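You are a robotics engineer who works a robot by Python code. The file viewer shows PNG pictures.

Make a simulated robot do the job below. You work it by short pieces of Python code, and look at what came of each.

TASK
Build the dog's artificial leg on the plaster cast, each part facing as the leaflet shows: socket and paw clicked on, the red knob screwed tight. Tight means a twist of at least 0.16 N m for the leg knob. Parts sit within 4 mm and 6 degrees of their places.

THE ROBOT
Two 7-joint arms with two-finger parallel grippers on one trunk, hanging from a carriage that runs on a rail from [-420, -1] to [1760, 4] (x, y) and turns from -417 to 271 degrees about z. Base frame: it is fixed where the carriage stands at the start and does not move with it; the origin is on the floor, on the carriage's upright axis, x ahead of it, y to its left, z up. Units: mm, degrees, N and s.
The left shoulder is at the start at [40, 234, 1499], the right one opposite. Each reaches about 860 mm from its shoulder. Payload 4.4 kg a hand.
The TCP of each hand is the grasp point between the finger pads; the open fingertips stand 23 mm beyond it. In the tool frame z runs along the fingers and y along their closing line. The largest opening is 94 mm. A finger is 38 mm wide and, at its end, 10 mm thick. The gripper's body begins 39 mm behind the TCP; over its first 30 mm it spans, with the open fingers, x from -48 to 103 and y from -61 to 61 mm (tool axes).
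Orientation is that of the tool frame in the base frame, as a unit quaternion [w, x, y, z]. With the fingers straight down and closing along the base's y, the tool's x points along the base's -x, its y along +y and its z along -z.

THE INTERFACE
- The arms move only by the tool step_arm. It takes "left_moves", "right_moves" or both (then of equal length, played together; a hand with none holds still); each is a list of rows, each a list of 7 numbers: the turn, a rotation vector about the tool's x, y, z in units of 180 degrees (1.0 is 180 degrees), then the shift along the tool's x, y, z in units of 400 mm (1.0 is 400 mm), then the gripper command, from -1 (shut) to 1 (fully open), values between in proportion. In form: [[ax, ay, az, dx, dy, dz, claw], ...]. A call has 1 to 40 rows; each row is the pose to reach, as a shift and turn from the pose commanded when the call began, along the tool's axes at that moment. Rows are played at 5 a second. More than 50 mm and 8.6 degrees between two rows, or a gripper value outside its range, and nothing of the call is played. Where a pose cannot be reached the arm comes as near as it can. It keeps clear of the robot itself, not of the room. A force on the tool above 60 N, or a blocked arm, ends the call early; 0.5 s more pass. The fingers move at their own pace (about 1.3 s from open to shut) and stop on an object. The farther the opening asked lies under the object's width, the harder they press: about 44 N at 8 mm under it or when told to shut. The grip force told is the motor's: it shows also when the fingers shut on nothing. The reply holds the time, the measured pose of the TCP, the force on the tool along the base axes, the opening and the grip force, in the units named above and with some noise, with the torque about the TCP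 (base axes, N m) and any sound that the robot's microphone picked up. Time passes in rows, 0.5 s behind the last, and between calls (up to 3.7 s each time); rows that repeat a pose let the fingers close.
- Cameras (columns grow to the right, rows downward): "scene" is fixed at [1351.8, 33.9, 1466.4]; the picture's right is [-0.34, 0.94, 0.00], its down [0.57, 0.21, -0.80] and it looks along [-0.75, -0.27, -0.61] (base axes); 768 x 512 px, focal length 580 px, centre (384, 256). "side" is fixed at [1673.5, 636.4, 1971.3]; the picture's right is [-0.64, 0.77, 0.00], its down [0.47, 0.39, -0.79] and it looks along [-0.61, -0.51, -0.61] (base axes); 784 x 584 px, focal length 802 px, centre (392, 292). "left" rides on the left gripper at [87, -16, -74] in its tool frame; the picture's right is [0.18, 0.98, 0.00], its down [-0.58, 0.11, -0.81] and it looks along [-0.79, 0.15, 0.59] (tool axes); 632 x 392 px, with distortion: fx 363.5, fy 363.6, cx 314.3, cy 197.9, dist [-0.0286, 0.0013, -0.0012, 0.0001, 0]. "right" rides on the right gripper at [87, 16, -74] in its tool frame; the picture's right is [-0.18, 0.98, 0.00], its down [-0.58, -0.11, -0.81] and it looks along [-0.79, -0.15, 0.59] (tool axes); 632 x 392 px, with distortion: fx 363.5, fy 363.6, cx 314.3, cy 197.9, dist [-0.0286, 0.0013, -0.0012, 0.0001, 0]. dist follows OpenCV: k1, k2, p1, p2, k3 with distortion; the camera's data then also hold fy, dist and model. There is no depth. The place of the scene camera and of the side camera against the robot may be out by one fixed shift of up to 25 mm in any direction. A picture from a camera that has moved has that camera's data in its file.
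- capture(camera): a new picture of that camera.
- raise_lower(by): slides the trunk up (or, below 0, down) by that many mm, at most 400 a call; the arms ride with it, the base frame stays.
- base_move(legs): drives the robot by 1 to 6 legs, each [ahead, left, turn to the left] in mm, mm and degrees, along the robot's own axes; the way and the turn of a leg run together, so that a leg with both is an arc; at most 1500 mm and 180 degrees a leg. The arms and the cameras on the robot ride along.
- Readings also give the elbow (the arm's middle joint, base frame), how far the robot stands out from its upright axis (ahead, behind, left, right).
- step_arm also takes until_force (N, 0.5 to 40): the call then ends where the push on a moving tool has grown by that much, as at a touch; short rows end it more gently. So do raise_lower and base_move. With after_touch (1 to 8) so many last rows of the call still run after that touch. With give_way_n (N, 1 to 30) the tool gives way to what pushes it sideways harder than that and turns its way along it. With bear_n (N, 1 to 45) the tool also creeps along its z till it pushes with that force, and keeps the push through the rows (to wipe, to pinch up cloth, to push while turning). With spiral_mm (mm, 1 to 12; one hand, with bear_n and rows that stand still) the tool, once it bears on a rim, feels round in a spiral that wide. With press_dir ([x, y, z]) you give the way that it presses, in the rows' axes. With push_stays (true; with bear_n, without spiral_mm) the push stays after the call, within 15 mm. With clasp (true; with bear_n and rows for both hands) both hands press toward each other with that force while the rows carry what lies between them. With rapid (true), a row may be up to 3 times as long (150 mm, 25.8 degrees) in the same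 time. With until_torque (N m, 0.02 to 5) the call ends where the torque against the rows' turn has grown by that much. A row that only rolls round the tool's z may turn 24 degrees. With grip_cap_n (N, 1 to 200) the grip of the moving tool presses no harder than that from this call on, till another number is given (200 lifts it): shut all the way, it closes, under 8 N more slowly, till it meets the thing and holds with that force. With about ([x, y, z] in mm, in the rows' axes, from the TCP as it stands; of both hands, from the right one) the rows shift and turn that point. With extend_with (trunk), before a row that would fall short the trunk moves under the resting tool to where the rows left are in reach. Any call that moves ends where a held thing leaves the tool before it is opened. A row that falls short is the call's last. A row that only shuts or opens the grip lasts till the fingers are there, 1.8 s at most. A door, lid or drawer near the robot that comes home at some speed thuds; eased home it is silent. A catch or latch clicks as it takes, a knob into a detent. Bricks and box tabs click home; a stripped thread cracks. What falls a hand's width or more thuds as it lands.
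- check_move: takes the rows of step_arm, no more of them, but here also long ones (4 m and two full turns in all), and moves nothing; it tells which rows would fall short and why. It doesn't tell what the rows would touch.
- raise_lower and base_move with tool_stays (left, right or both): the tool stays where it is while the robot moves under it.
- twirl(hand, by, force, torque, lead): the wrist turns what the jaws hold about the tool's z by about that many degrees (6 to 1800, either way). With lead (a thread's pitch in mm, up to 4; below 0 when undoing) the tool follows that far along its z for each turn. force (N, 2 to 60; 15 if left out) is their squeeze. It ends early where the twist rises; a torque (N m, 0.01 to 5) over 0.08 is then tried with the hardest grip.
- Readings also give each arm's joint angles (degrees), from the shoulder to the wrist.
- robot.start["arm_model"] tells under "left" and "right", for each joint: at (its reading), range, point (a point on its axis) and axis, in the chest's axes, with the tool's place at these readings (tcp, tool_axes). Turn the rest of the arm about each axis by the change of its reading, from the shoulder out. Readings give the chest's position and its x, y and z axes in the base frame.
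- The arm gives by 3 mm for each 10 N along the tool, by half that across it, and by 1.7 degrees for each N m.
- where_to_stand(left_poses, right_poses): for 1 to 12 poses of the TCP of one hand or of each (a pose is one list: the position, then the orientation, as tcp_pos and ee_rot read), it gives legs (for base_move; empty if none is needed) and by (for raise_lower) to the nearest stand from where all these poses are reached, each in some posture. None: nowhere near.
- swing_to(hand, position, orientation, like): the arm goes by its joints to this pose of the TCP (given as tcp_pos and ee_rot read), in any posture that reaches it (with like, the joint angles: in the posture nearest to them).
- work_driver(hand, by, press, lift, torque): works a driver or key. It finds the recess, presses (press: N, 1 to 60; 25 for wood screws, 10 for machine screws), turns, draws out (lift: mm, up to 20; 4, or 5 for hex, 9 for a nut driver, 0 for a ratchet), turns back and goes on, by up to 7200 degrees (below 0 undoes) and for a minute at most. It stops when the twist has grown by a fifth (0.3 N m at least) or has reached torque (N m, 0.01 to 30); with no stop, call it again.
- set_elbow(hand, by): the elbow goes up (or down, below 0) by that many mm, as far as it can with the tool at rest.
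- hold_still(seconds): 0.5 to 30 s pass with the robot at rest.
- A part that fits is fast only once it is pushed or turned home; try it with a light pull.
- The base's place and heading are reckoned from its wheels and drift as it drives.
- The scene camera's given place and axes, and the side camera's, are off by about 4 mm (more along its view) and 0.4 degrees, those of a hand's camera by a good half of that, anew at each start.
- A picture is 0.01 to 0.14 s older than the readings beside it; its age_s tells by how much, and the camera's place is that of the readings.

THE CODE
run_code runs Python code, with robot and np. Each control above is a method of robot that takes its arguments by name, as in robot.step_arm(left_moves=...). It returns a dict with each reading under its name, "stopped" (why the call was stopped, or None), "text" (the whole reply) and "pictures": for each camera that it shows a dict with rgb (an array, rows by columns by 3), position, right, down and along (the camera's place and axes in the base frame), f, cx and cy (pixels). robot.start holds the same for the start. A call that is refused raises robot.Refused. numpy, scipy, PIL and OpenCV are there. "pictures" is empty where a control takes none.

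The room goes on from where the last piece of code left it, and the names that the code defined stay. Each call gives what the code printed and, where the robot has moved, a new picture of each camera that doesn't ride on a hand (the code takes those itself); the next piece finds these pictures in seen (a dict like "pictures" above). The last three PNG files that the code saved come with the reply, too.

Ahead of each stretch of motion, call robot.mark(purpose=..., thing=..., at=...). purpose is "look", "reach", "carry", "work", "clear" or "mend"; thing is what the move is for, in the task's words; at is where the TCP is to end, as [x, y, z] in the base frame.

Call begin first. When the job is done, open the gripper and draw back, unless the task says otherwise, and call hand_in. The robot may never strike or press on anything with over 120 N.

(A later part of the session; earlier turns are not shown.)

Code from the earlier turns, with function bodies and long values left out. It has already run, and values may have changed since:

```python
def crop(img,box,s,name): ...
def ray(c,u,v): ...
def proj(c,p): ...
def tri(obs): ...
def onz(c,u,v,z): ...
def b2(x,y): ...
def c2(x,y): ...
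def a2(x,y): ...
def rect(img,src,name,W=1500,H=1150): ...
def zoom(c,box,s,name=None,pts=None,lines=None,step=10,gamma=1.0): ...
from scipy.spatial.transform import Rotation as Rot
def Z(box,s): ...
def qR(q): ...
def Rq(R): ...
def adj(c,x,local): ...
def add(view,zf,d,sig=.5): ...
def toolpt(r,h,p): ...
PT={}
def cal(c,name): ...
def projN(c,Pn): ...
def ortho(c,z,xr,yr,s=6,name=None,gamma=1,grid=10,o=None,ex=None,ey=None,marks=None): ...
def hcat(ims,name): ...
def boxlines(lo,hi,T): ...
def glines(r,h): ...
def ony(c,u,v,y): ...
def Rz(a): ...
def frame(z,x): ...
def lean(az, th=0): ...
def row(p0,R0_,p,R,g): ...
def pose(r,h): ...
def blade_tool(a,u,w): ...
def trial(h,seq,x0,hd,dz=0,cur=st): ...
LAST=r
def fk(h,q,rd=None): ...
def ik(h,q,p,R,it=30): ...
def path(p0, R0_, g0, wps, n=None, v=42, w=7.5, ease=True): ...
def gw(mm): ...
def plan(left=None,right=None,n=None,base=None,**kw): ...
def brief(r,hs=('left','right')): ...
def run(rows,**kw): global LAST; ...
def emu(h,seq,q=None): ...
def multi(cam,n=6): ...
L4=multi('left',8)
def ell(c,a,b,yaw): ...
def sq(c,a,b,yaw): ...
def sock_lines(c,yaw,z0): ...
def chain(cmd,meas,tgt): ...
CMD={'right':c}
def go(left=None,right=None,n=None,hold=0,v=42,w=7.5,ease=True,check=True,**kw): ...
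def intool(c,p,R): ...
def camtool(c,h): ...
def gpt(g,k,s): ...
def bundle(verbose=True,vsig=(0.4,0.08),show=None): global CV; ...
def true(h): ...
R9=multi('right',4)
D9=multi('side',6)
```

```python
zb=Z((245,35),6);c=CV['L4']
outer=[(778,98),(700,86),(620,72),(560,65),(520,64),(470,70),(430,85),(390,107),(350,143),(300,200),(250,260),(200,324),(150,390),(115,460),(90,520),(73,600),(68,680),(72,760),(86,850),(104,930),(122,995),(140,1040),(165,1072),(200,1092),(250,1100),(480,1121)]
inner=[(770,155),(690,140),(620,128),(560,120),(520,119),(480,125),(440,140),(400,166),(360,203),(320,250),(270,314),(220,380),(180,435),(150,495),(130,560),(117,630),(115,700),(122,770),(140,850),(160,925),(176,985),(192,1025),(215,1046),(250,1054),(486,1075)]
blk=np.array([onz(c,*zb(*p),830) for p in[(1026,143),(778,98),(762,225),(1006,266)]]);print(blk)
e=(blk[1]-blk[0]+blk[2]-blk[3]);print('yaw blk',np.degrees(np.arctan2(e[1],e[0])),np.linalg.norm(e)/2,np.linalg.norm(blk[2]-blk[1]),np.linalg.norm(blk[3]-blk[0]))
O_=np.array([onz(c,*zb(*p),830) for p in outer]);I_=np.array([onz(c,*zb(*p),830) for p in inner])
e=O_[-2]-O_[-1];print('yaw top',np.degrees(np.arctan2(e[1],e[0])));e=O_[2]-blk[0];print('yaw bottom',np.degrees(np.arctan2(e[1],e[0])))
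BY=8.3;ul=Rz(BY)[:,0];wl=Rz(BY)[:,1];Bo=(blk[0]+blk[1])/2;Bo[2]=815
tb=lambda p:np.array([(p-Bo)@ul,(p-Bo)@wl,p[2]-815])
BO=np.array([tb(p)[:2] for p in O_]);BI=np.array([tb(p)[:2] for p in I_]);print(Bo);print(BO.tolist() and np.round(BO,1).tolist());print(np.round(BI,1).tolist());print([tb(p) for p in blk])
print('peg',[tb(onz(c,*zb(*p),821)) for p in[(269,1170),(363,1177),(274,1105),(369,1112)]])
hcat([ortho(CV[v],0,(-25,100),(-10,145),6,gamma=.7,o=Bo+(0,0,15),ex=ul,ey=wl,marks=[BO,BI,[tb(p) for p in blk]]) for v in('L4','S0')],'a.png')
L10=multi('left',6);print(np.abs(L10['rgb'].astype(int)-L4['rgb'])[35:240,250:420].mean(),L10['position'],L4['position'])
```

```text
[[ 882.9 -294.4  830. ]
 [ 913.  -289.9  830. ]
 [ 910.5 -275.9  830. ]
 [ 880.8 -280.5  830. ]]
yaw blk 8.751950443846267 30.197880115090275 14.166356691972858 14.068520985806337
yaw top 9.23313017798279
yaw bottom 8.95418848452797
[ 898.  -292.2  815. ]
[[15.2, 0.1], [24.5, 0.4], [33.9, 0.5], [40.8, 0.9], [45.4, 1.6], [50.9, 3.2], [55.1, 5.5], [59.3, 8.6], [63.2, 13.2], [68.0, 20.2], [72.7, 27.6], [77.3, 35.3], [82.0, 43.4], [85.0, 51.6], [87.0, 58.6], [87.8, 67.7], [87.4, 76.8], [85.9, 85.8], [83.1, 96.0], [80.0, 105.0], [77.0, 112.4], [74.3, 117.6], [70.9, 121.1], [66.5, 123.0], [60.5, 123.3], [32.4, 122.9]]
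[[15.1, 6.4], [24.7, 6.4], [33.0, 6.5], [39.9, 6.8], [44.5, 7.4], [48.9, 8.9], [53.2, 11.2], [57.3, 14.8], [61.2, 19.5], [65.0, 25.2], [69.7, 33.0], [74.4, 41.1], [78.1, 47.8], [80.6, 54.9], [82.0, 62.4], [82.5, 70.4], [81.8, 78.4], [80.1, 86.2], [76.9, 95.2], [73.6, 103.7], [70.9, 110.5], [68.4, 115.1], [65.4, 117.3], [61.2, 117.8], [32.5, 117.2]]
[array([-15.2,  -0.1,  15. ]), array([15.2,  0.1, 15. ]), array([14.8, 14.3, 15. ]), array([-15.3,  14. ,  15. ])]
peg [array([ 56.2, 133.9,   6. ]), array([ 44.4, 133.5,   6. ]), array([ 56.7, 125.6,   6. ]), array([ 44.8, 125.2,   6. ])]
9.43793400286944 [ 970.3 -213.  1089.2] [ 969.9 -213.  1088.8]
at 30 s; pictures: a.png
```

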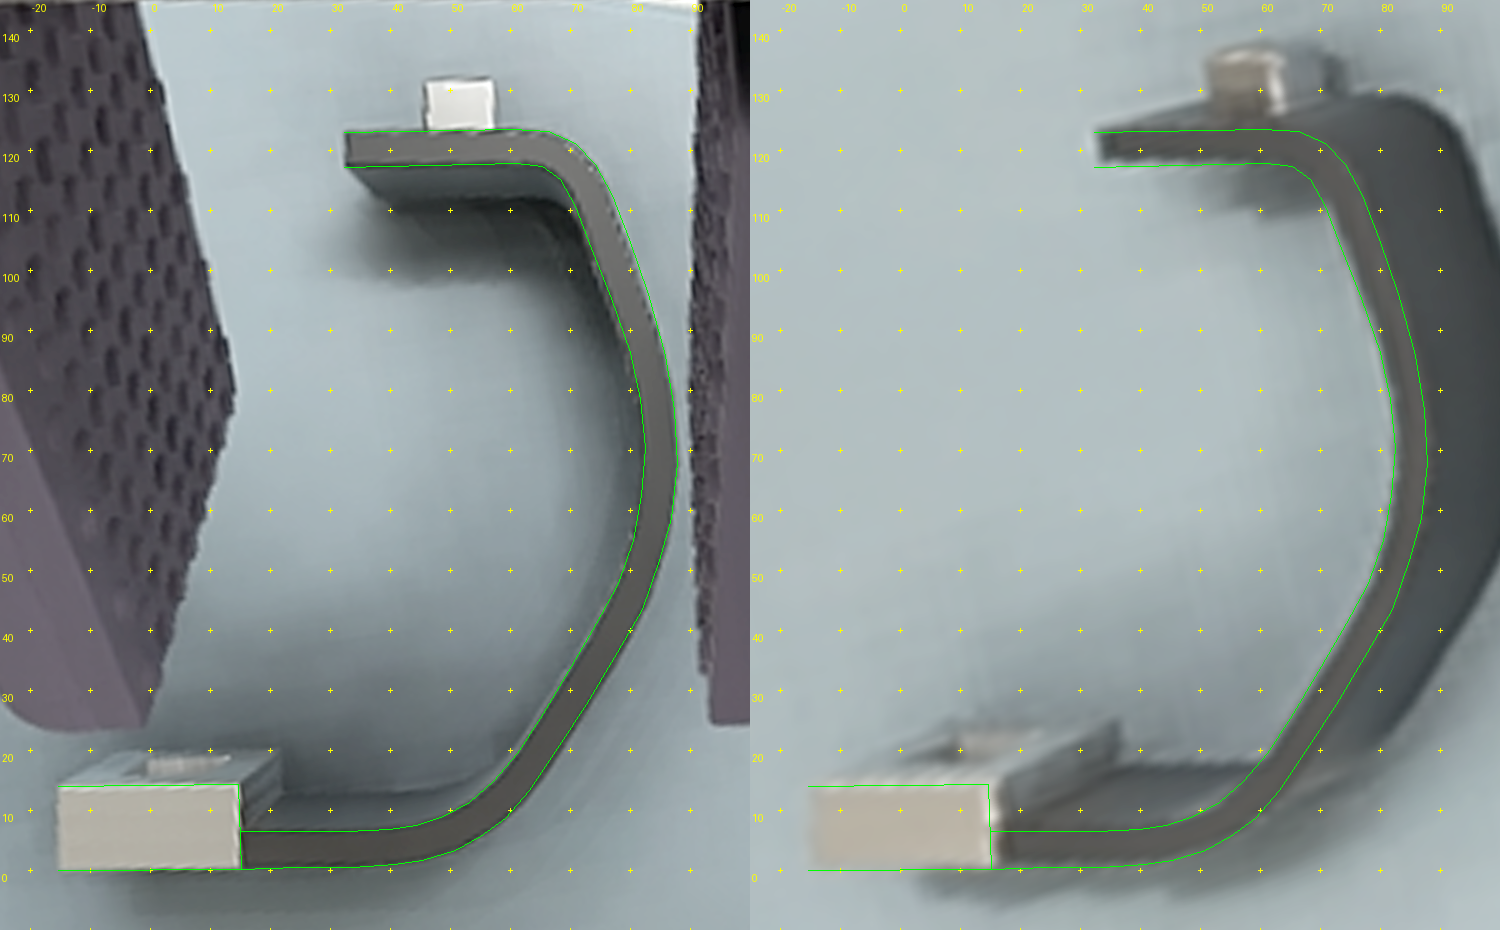

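```python
from scipy.spatial import cKDTree
BY=8.95;ul=Rz(BY)[:,0];wl=Rz(BY)[:,1]
BO=np.array([tb(p)[:2] for p in O_]);BI=np.array([tb(p)[:2] for p in I_])
PEG=np.array([tb(onz(c,*zb(*p),821)) for p in[(269,1170),(363,1177),(274,1105),(369,1112)]]);print(np.round(PEG,1).tolist(),BO[-1],BI[-1])
def dens(L,s=1.): return np.vstack([np.linspace(a,b,max(2,int(np.linalg.norm(b-a)/s)+1)) for a,b in zip(L[:-1],L[1:])])
prof=np.vstack([dens(BO),dens(BI),dens(np.array([BO[-1],BI[-1]]))])
BLP=np.array([(u,w,n) for u,w in prof for n in np.linspace(-15,15,7)]+[(u,w,n) for u in(46,52,58) for w in(125,129,133) for n in(-6,0,6)])
BLK=np.array([(u,w,n) for u in np.linspace(-15,15,11) for w in(0,7,14) for n in np.linspace(-15,15,11)])
def gboxes(h,wd):
    s=1 if h=='right' else -1
    B={'rail':((-26,-50,-58),(26,50,-39)),'white':((-29,-46,-89),(29,46,-58)),'motor':((-48,-15,-84),(-26,15,-44)),'flange':((-34,-34,-125),(34,34,-86)),'wrist':((-48,-48,-208),(48,48,-120)),
    'cam':((70,min(0,34*s),-96),(103,max(0,34*s),-58)),'brk':((30,min(-5*s,22*s),-108),(95,max(-5*s,22*s),-85)),'f+':((-19,wd/2,-39),(19,wd/2+14,23)),'f-':((-19,-wd/2-14,-39),(19,-wd/2,23))}
    return B
def clear(h,p,R,wd,pts,skip=()):
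    q=(pts-p)@R;out={}
    for k,(lo,hi) in gboxes(h,wd).items():
        if k in skip: continue
        d=np.maximum(np.array(lo)-q,q-np.array(hi));out[k]=float((np.linalg.norm(np.maximum(d,0),axis=1)+np.minimum(d.max(1),0)).min())
    k=min(out,key=out.get);return round(out[k],1),k
AX=np.array([590.7,-228.8,910.]);BF=np.array([[1,0,0],[0,0,1],[0,-1,0.]]).T
W=BLP@BF.T+AX
for th in(25,30,35,40):
    zt=AX[2]+14+3+19*np.sin(np.radians(th))+23*np.cos(np.radians(th))
    print(th,[(az,*clear('right',np.r_[AX[:2],zt],lean(az,th),42,W)) for az in(60,75,90,105,120,150,180,210,240,270)])
mid=(dens(BO,.5)[:,None]-dens(BI,.5)[None]);
print([(round(a[1]),round(np.degrees(np.arctan2(*(b-a)[::-1])))) for a,b in zip(BO[5:15],BO[6:16])]);print([(round(a[1]),round(np.degrees(np.arctan2(*(b-a)[::-1])))) for a,b in zip(BI[5:15],BI[6:16])])
```

```text
[[57.7, 133.2, 6.0], [45.9, 133.0, 6.0], [58.1, 124.9, 6.0], [46.2, 124.7, 6.0]] [ 33.8 122.5] [ 33.8 116.8]
25 [(60, -15.5, 'white'), (75, -15.1, 'white'), (90, -12.2, 'white'), (105, -4.2, 'white'), (120, 4.5, 'white'), (150, 8.7, 'motor'), (180, 12.6, 'motor'), (210, 8.7, 'motor'), (240, 4.5, 'white'), (270, -12.2, 'white')]
30 [(60, -15.3, 'white'), (75, -14.4, 'white'), (90, -6.8, 'white'), (105, 1.2, 'white'), (120, 9.6, 'white'), (150, 12.1, 'motor'), (180, 16.5, 'motor'), (210, 12.1, 'motor'), (240, 9.6, 'white'), (270, -6.8, 'white')]
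35 [(60, -13.9, 'white'), (75, -9.3, 'white'), (90, -1.1, 'white'), (105, 6.5, 'white'), (120, 10.8, 'f+'), (150, 13.4, 'f+'), (180, 19.8, 'f+'), (210, 13.4, 'f-'), (240, 10.8, 'f-'), (270, -1.1, 'white')]
40 [(60, -11.8, 'white'), (75, -4.4, 'white'), (90, 4.5, 'white'), (105, 10.8, 'f+'), (120, 10.8, 'f+'), (150, 12.0, 'f+'), (180, 18.8, 'f+'), (210, 12.0, 'f-'), (240, 10.8, 'f-'), (270, 4.5, 'white')]
[(3, 28), (5, 36), (8, 49), (13, 55), (19, 57), (27, 58), (34, 59), (42, 70), (51, 73), (58, 84)]
[(8, 28), (11, 40), (14, 49), (19, 56), (24, 58), (32, 59), (40, 60), (47, 70), (54, 79), (61, 86)]
at 30 s; pictures: none, as the robot has not moved
```

```python
print('tray',[onz(CV['L4'],*p,812) for p in[(196,52),(172,155)]])
SA=57.5;s_b=np.array([np.cos(np.radians(SA)),np.sin(np.radians(SA)),0]);m_b=np.array([s_b[1],-s_b[0],0])
Rg_b=blade_tool(45,m_b,s_b);pg_b=np.array([73.2,33.1,23.7])
BL=np.array([ul,wl,[0,0,1.]]).T
pg=Bo+BL@pg_b;Rg=BL@Rg_b;print(pg,np.round(Rg,2))
ALL=np.vstack([BLP,BLK])
print('clear at grasp',clear('left',pg_b,Rg_b,26,ALL),clear('left',pg_b,Rg_b,26,ALL,skip=('f+','f-')))
pf=AX+BF@pg_b;Rf=BF@Rg_b;print(pf,np.round(Rf,2))
emu('left',[(pg,Rg),(pg+(0,0,100),Rg),(pf+(0,0,45),Rf),(pf,Rf)])
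seq=[(pg+(0,0,40),Rg),(pg,Rg),(pg+(0,0,100),Rg),(pf+(0,0,45),Rf),(pf,Rf)]
print(robot.check_move(left_moves=[row(*CMD['left'],p,R,0) for p,R in seq])['text'])
seq=[((600,-228,950),lean(0)),((690,-232,965),lean(40,15)),((780.4,-250,875),lean(90,35)),((780.4,-257,833),lean(90,35)),((760,-240,930),lean(95,35)),((600,-150,990),lean(130,35)),((530,-229,990),lean(180,35)),((590,-229,960),lean(220,35)),((590,-229,960),lean(120,35))]
print(robot.check_move(right_moves=[row(*CMD['right'],p,R,0) for p,R in seq])['text'])
emu('right',seq)
```

```text
tray [array([1030.2, -255.4,  812. ]), array([1029.7, -181.5,  812. ])]
[ 965.1 -248.1  838.7] [[-0.3 -0.9 -0.3]
 [-0.7  0.4 -0.7]
 [ 0.7  0.  -0.7]]
clear at grasp (8.8, 'f+') (12.5, 'motor')
[ 663.9 -252.5  943.1] [[-0.4 -0.8 -0.4]
 [-0.7  0.   0.7]
 [-0.6  0.5 -0.6]]
[ 965.1 -248.1  838.7] [  30.   47. -122.   82.  -62.  -46.  -40.] elbow [1138. -164. 1254.]
[ 965.1 -248.1  938.7] [  35.   61. -119.  105.  -54.  -46.  -57.] elbow [1196. -146. 1323.]
[ 663.9 -252.5  988.1] [  58.   19. -119.   87.  123.  -49. -151.] elbow [ 977. -339. 1292.]
[ 663.9 -252.5  943.1] [  50.   17. -115.   78.  120.  -53. -156.] elbow [ 966. -314. 1255.]
every row is in reach
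right hand would fall short: row 4, 8, 9 (row 4: the arm would meet the robot's body; short by 18.0 mm and 0.0 degrees; another posture of the arm reaches the last pose; with extend_with the robot looks for a place from which the rows are in reach)
(600, -228, 950) [-17.   0. -32. 107.  -9. -92. 121.] elbow [ 430.   50. 1133.]
(690, -232, 965) [ -6.  -3. -55.  96. -22. -98. 102.] elbow [ 457.  -14. 1126.]
(780.4, -250, 875) [  6.  -7. -78.  65. -32. -68.  89.] elbow [ 488.  -83. 1133.]
(780.4, -257, 833) [  8. -11. -78.  51. -34. -60.  95.] elbow [ 514.  -92. 1141.]
(760, -240, 930) [  5.   1. -79.  84. -29. -76.  79.] elbow [ 439.  -77. 1126.]
(600, -150, 990) [  7.  36. -91. 121. -23. -64.  58.] elbow [ 218.  -75. 1179.]
(530, -229, 990) [  49.   46. -118.  117.   24.  -27.   10.] elbow [ 164. -238. 1302.]
(590, -229, 960) [  73.    9. -153.  102.   58.   -3.  -18.] elbow [ 366. -385. 1365.]
(590, -229, 960) [ -1.  31. -70. 113. -17. -58.  50.] elbow [ 243.  -39. 1163.]
at 30 s; pictures: scene, side
```

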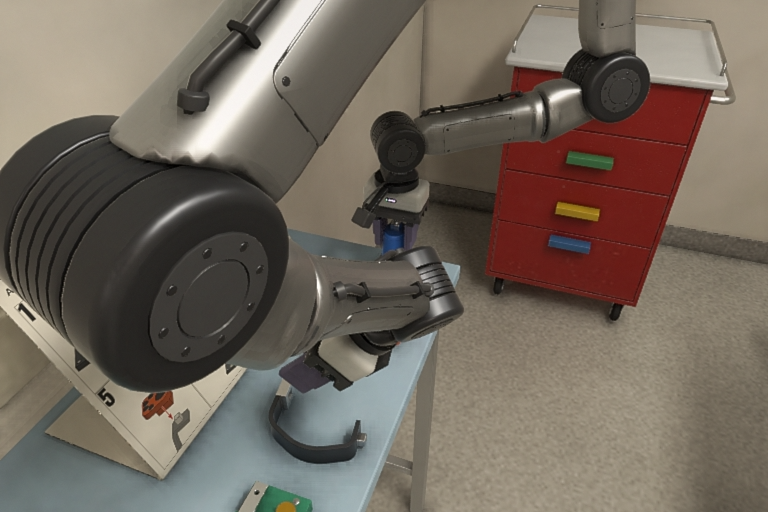

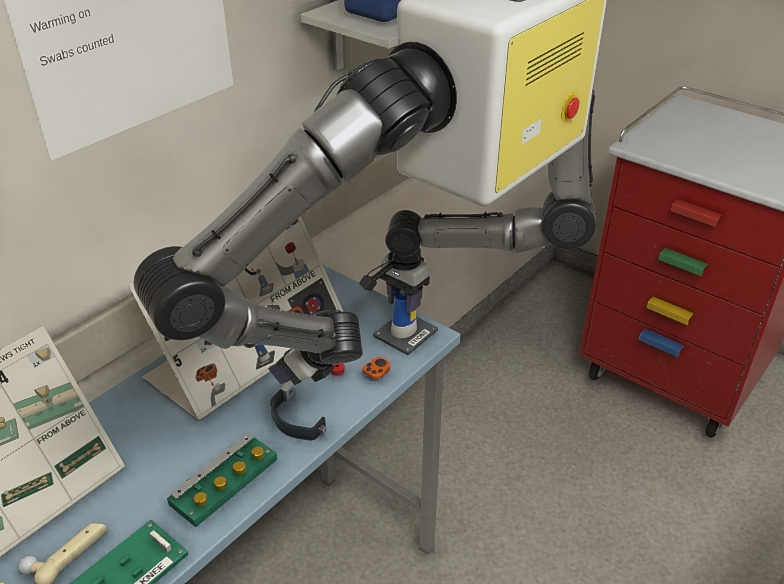

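```python
def chk(h,seq,dz=0,dx=0):
    rows=[row(*CMD[h],np.array(p,float)-(dx,0,dz),R,0) for p,R in seq]
    try: return robot.check_move(**{h+'_moves':rows})['text'].split('; with extend')[0][:230]
    except robot.Refused as e: return 'REF '+str(e)
K=np.array([590.7,-228.8,958])
for dz in(0,-80,-150):
    for az in(110,175):
        seq=[((600,-228,965),lean(0)),((690,-232,965),lean(az/2,15)),((780.4,-250,875),lean(az,35)),((780.4,-257,833),lean(az,35)),((760,-240,960),lean(az,35)),((600,-170,1000),lean(150,35)),((530,-229,990),lean(180,35))]+[(K,lean(a,35)) for a in(200,220,240,200,160,120,160,200,240)]
        print(dz,az,chk('right',seq,dz))
    print(dz,'left',chk('left',[(pg+(0,0,40),Rg),(pg,Rg),(pg+(0,0,100),Rg),(pf+(0,0,45),Rf),(pf,Rf),(pf+(30,-50,50),Rf),((740,-230,1000),lean(300)),((717,-190,823),lean(0)),((717,-190,1070),lean(0)),((642,-229,1045),lean(0))],dz))
```

```text
0 110 right hand would fall short: row 8, 9, 10, 11, 12, 15, 16 (row 8: the arm would meet the robot's body; short by 18.0 mm and 90.0 degrees; another posture of the arm reaches the last pose
0 175 right hand would fall short: row 8, 9, 10, 11, 12, 15, 16 (row 8: the arm would meet the robot's body; short by 18.0 mm and 88.0 degrees; another posture of the arm reaches the last pose
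0 left left hand would fall short: row 10 (row 10: the arm would meet the other arm; short by 28.0 mm and 0.0 degrees; the last pose is in reach with the trunk moved by -100.0 mm
-80 110 right hand would fall short: row 8, 9, 10, 11, 12, 15, 16 (row 8: joint 6, 7 at its end (1 is at the shoulder); short by 26.0 mm and 134.0 degrees; another posture of the arm reaches the last pose
-80 175 right hand would fall short: row 8, 9, 10, 11, 12, 15, 16 (row 8: joint 6, 7 at its end (1 is at the shoulder); short by 26.0 mm and 134.0 degrees; another posture of the arm reaches the last pose
-80 left every row is in reach
-150 110 right hand would fall short: row 6, 7, 8, 9, 10, 11, 12, 15, 16 (row 6: joint 4 at its end (1 is at the shoulder); short by 35.0 mm and 8.0 degrees; another posture of the arm reaches the last pose
-150 175 right hand would fall short: row 6, 7, 8, 9, 10, 11, 12, 15, 16 (row 6: joint 4 at its end (1 is at the shoulder); short by 32.0 mm and 4.0 degrees; another posture of the arm reaches the last pose
-150 left left hand would fall short: row 9 (row 9: joint 4 at its end (1 is at the shoulder); short by 50.0 mm and 0.0 degrees; another posture of the arm reaches the last pose
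at 30 s; pictures: scene, side
```

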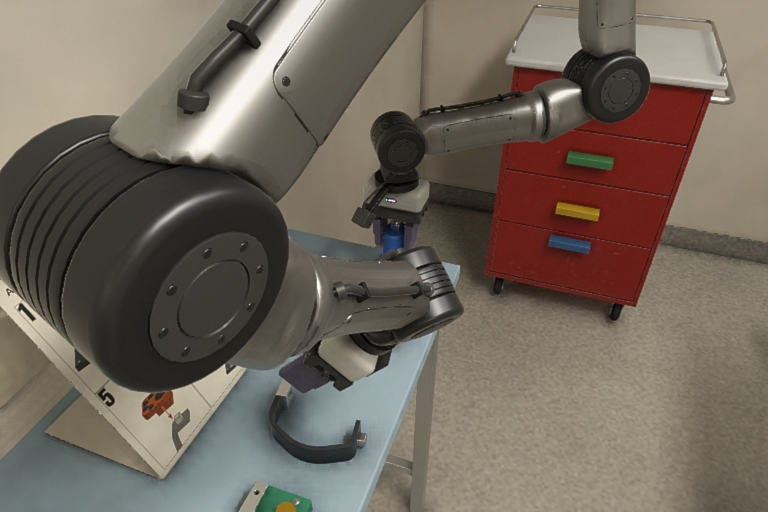

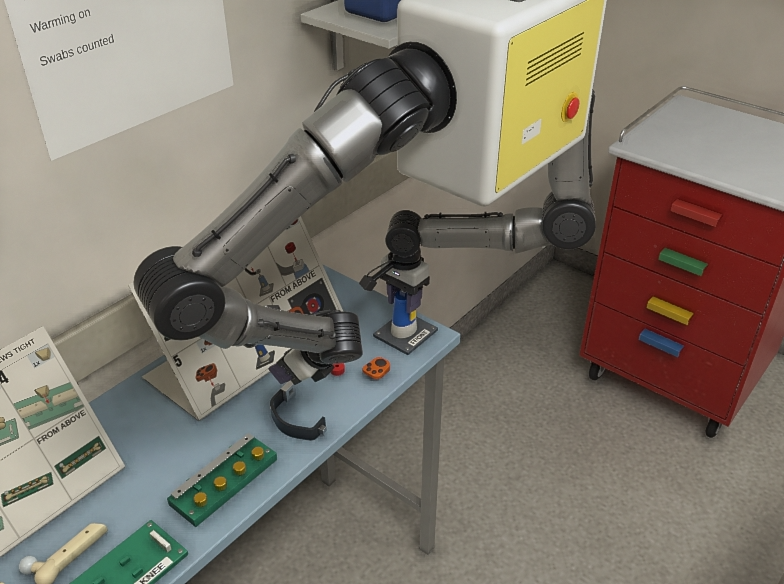

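```python
def unwrap(rows):
    prev=np.zeros(3)
    for r_ in rows:
        v=np.array(r_[:3]);n=np.linalg.norm(v)
        if n>1e-6:
            alt=v-2*v/n
            if np.linalg.norm(alt-prev)<np.linalg.norm(v-prev): v=alt
        r_[:3]=[float(a) for a in v];prev=v
    return rows
def chk(h,seq,dz=0,dx=0):
    rows=unwrap([row(*CMD[h],np.array(p,float)-(dx,0,dz),R,0) for p,R in seq])
    try: return robot.check_move(**{h+'_moves':rows})['text'].split('; with extend')[0][:230]
    except robot.Refused as e: return 'REF '+str(e)
for dz in(0,-80):
    for az in(110,175):
        seq=[((600,-228,965),lean(0)),((690,-232,965),lean(az/2,15)),((780.4,-250,875),lean(az,35)),((780.4,-257,833),lean(az,35)),((760,-240,960),lean(az,35)),((600,-170,1000),lean(150,35)),((530,-229,990),lean(180,35))]+[(K,lean(a,35)) for a in(200,220,240,200,160,120,160,200,240)]
        print(dz,az,chk('right',seq,dz))
```

```text
0 110 every row is in reach
0 175 every row is in reach
-80 110 every row is in reach
-80 175 every row is in reach
at 30 s; pictures: scene, side
```

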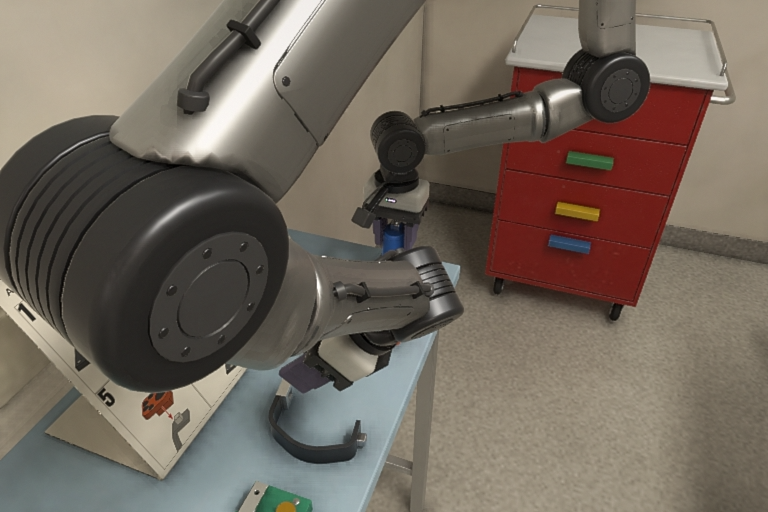

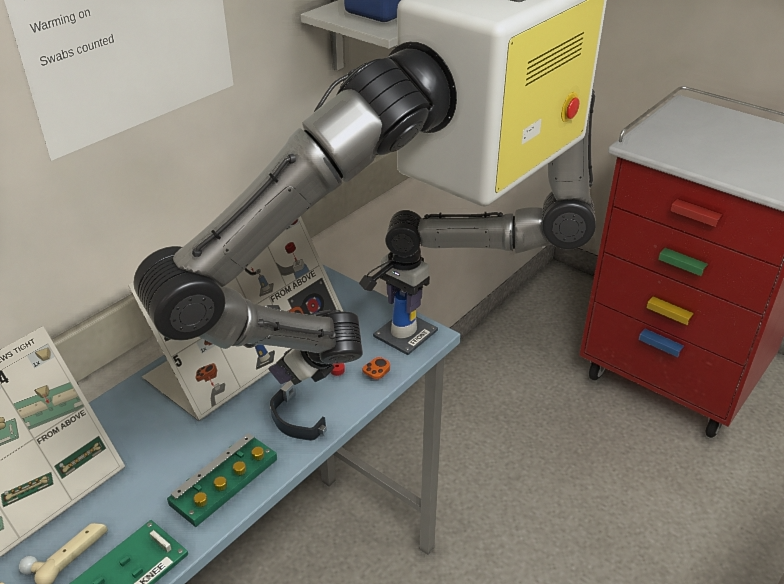

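```python
def cone(c,a0,b0,a1,b1,z0,z1,n=8): return [np.r_[q,z0+(z1-z0)*t] for t in np.linspace(0,1,n) for q in ell(c,a0+(a1-a0)*t,b0+(b1-b0)*t,0)[::3]]
def boxpts(lo,hi,s=6): return [(x,y,hi[2]) for x in np.arange(lo[0],hi[0]+1,s) for y in np.arange(lo[1],hi[1]+1,s)]
O_SOCK=np.array(cone(AX,34,28,22,18,808,910,14)+cone(AX,9,9,4,4,910,936.5,5))
O_PLATE=np.array(boxpts((536,-274,0),(647,-174,811)));O_PAW=np.array(boxpts((699,-213,0),(756,-165,823),4))
O_LEAF=np.array([np.array([636+x,-362-x*.025,800])+t*np.array([5,-143,267]) for x in np.arange(0,421,12) for t in np.linspace(0,1,26)])
O_BLY=ALL@BL.T+Bo
def pathclear(h,PP,obs):
    for name,pts in obs.items():
        res=[clear(h,p,R,(g+1)*47,pts) for p,R,g in PP];i=int(np.argmin([a[0] for a in res]));print('  ',h,name,res[i],'row',i,'of',len(PP))
_plan=plan
def plan(*a,**k):
    rows,PP=_plan(*a,**k)
    for v in rows.values(): unwrap(v)
    return rows,PP
robot.mark(purpose='clear',thing='socket',at=[605,-228,958])
r=go(right=[((590.5,-228.0,906.5),lean(0),gw(58))],n=1,hold=1)
RW=[((603,-228,955),lean(2),gw(58)),((690,-235,978),lean(70,8),gw(54)),((766,-255,935),lean(150,27),gw(50)),((780.4,-257,870),lean(175,35),gw(48))]
LW=[(pg+(0,4,42),Rg,gw(27))]
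rows,PP=plan(LW,RW,base=CMD,w=8)
pathclear('right',PP['right'][3:],{'sock':O_SOCK,'paw':O_PAW,'leaf':O_LEAF,'plate':O_PLATE});pathclear('left',PP['left'],{'blade':O_BLY,'leaf':O_LEAF})
print([clear('right',p,R,(g+1)*47,O_SOCK) for p,R,g in PP['right'][:5]])
print('at knob',[clear('right',np.array([780.4,-257,833]),lean(175,35),48,o) for o in(O_SOCK,O_PAW,O_PLATE)])
```

```text
t 30.4 stopped: None
right [588.9, -229.0, 904.4] z [0.002, 0.004, -1.0] x [1.0, 0.004, 0.002] F [0.9, -0.6, -0.7] T [0.01, 0.03, 0.01] w 57.3 g 0.1 q [-16.5, 1.2, -31.1, 98.8, -7.4, -84.1, 120.6] elb [423.2, 41.7, 1132.5]
  > right joints allow a turn about the tool's z of: [40.0, -360.0]
  n 1 err [-1.6 -1.  -2.1] [0.23, -0.11, 0.23]
   right sock (19.0, 'f-') row 0 of 22
   right paw (32.0, 'f+') row 21 of 22
   right leaf (81.6, 'f-') row 21 of 22
   right plate (51.2, 'cam') row 21 of 22
   left blade (22.8, 'f-') row 24 of 25
   left leaf (114.6, 'f-') row 24 of 25
[(9.6, 'f+'), (23.5, 'f+'), (21.6, 'f-'), (19.0, 'f-'), (20.1, 'f-')]
at knob [(23.3, 'cam'), (11.2, 'f+'), (21.9, 'cam')]
at 30 s; pictures: scene, side
```

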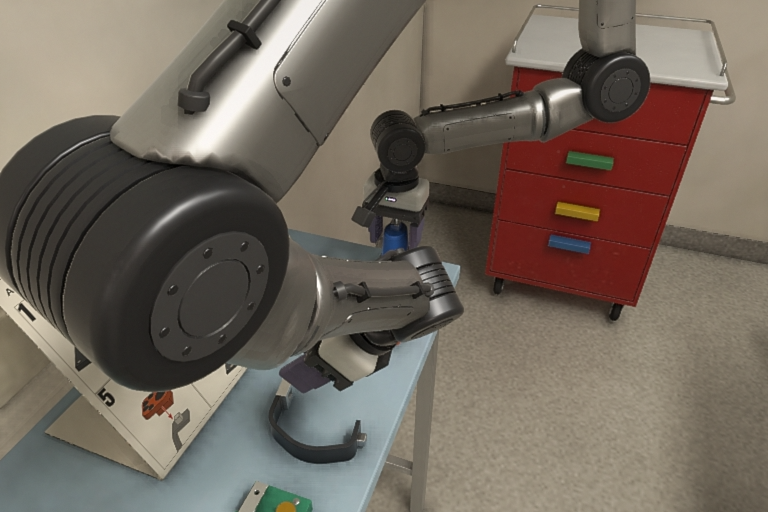

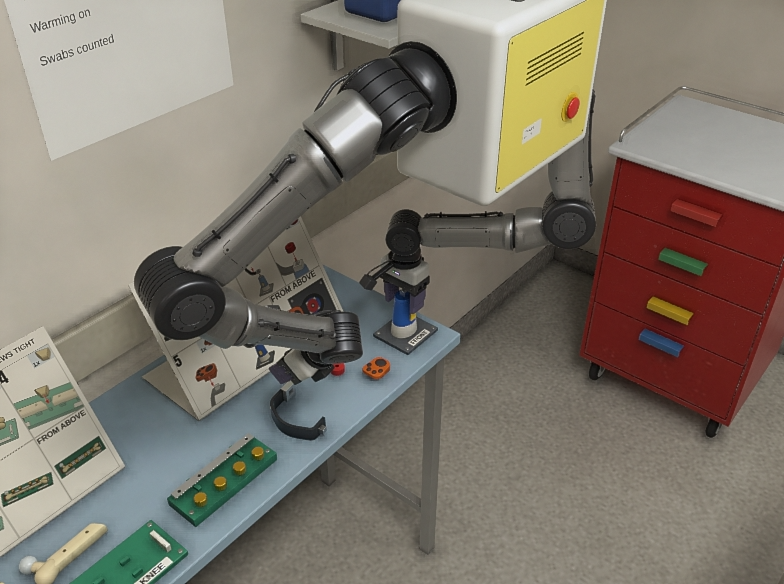

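```python
R10=multi('right',4);true('right')
robot.mark(purpose='reach',thing='blade and red knob',at=[float(a) for a in pg])
r=go(left=LW,right=RW,w=8)
if r:
    true('left');true('right')
    L11=multi('left');R11=multi('right')
    def blade_lines(T):
        L=[[T(np.r_[q,n]) for q in np.vstack([BO,BI[::-1]])] for n in(-15,15)]
        L+=boxlines((-15,0,-15),(15,14,15),T)+boxlines((46,122.5,-6),(58,133,6),T)+boxlines((-7.3,0,-7.3),(7.3,14,7.3),T)
        return L
    def knob_lines(c,z0): return [[np.r_[q,z] for q in ell(c,rr,rr,0)] for z,rr in((z0,15.5),(z0+17.7,15.5),(z0+17.7,4))]
    zoom(cal(L11,'left'),(130,0,560,280),3,'a.png',lines=blade_lines(lambda q:Bo+BL@q),gamma=.7)
    zoom(cal(R11,'right'),(130,0,560,280),3,'b.png',lines=knob_lines(PT['knob'],800))
    zoom(cal(R10,'right'),(130,0,560,280),3,'c.png',lines=sock_lines(AX,0,841),gamma=.7)
```

```text
true right [ 589.5 -230.7  906.9] cmd [ 590.5 -228.   906.5] rot err [0.25, -0.01, 0.2]
t 36.0 stopped: None
left [967.6, -245.2, 879.9] z [-0.287, -0.65, -0.704] x [-0.279, -0.646, 0.71] F [-0.4, -0.2, -0.5] T [0.0, -0.01, 0.01] w 26.7 g 0.1 q [34.0, 52.6, -124.2, 92.0, -59.5, -47.9, -45.3] elb [1162.8, -163.2, 1285.4]
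right [780.8, -261.6, 867.6] z [0.567, -0.05, -0.822] x [-0.819, 0.072, -0.57] F [0.0, -0.3, 0.2] T [0.02, 0.0, 0.03] w 48.6 g 0.0 q [29.2, 4.9, -100.2, 70.4, 30.0, -29.0, 2.0] elb [413.5, -218.4, 1170.7]
  > left joints allow a turn about the tool's z of: [130.0, -360.0]
  > right joints allow a turn about the tool's z of: [160.0, -260.0]
  n 25 err [ 2.5 -1.1 -0.8] [-0.13, 0.32, -0.06]
  n 25 err [ 0.4 -4.6 -2.4] [0.04, 0.27, -0.04]
  true left [ 969.5 -245.9  880.5] cmd [ 965.1 -244.1  880.7] rot err [-0.02, 0.14, 0.01]
  true right [ 782.3 -260.3  869.7] cmd [ 780.4 -257.   870. ] rot err [0.03, 0.35, -0.09]
at 36 s; pictures: scene, side, a.png, b.png, c.png
```

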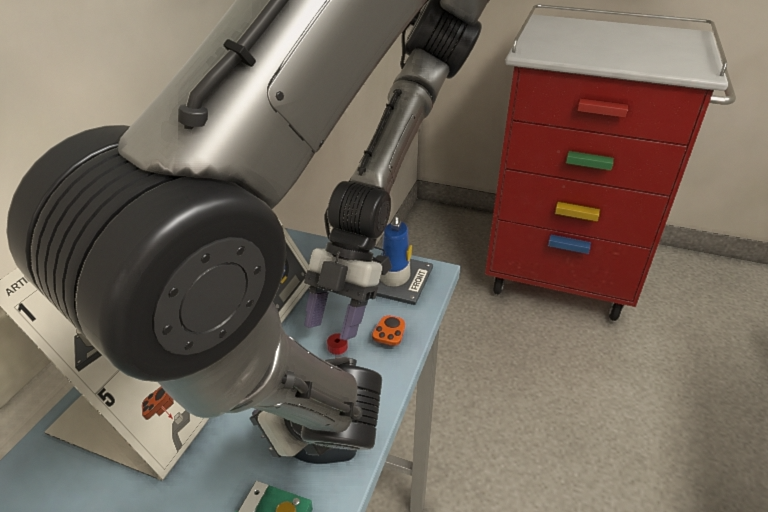

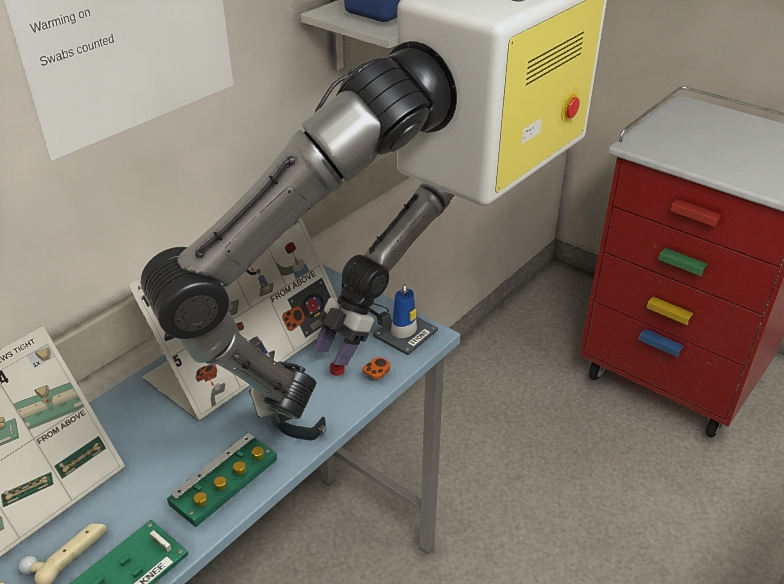

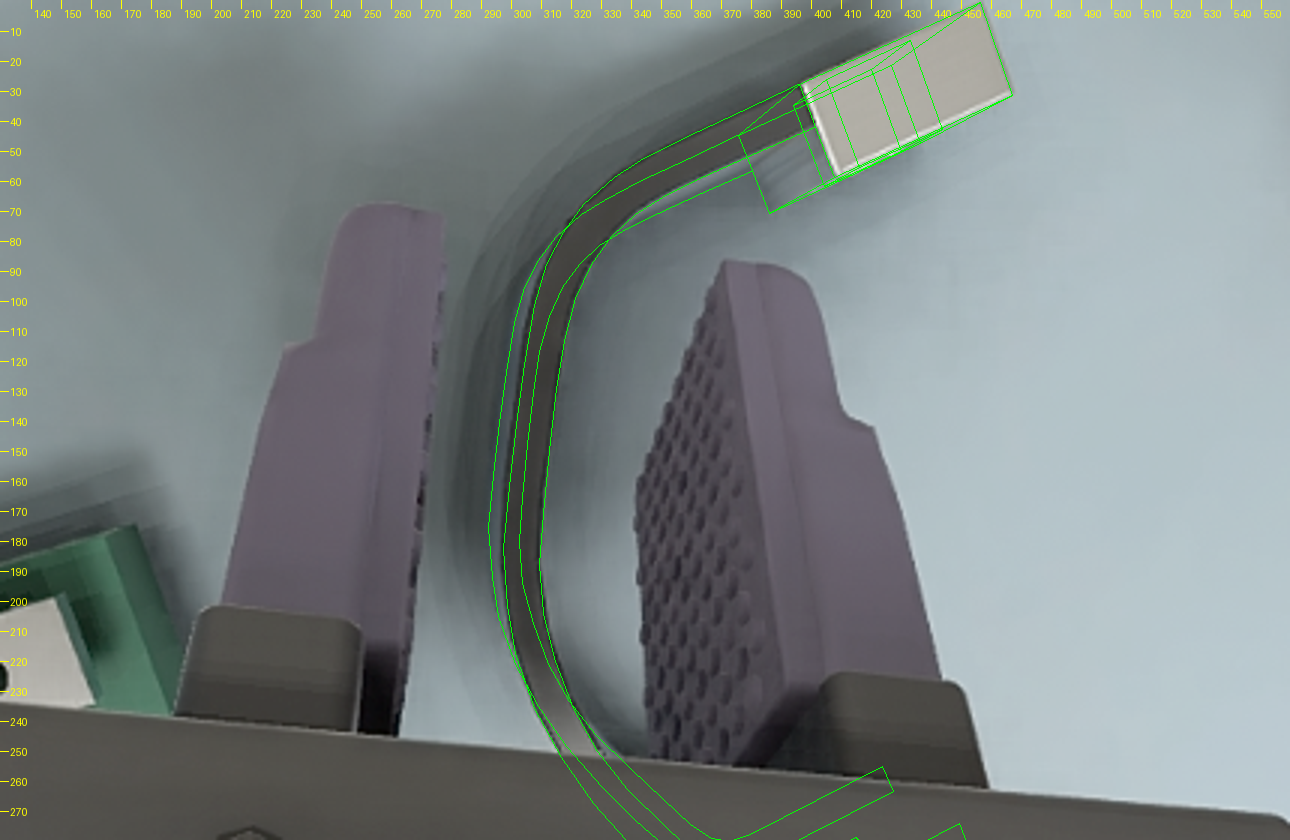

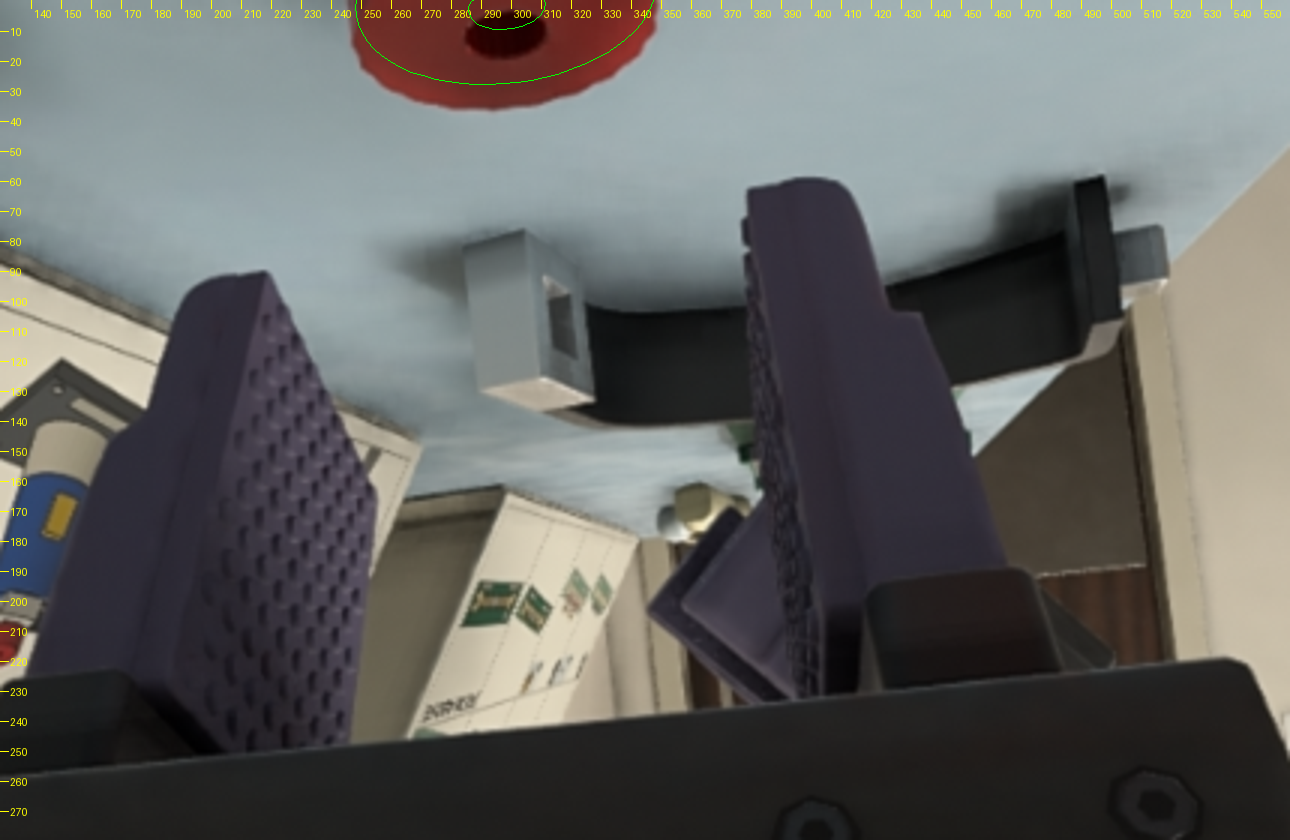

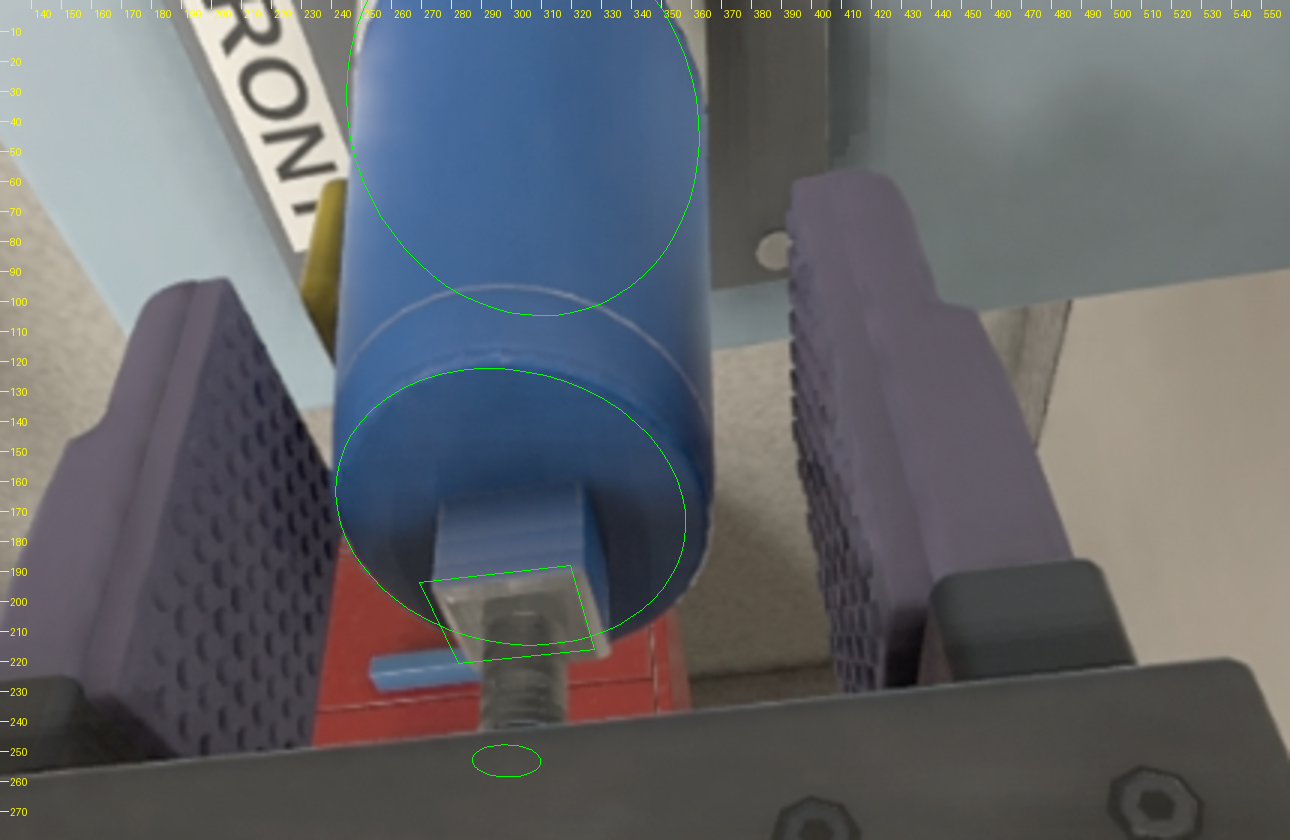

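```python
S11=multi('scene');D11=multi('side')
zoom(cal(R11,'right'),(240,0,540,160),5,'a.png',lines=knob_lines(PT['knob'],800)+blade_lines(lambda q:Bo+BL@q))
def fing_lines(p,R,wd):
    L=[]
    for s in(-1,1): L+=boxlines((-19,min(s*wd/2,s*(wd/2+10)),-30),(19,max(s*wd/2,s*(wd/2+10)),23),lambda q:p+R@q)
    return L
pc,Rc=camtool(R11,'right');pr,Rr=pose(LAST,'right')
hcat([zoom(cal(S11,'scene'),(295,280,375,360),9,lines=knob_lines(PT['knob'],800)+fing_lines(*q,48.6),gamma=.7) for q in((pc,Rc),(pr,Rr))],'b.png')
zoom(cal(S11,'scene'),(370,205,430,295),12,'c.png',lines=sock_lines(np.array([590.5,-228.4]),0,841))
```

```text
at 36 s; pictures: a.png, b.png, c.png
```

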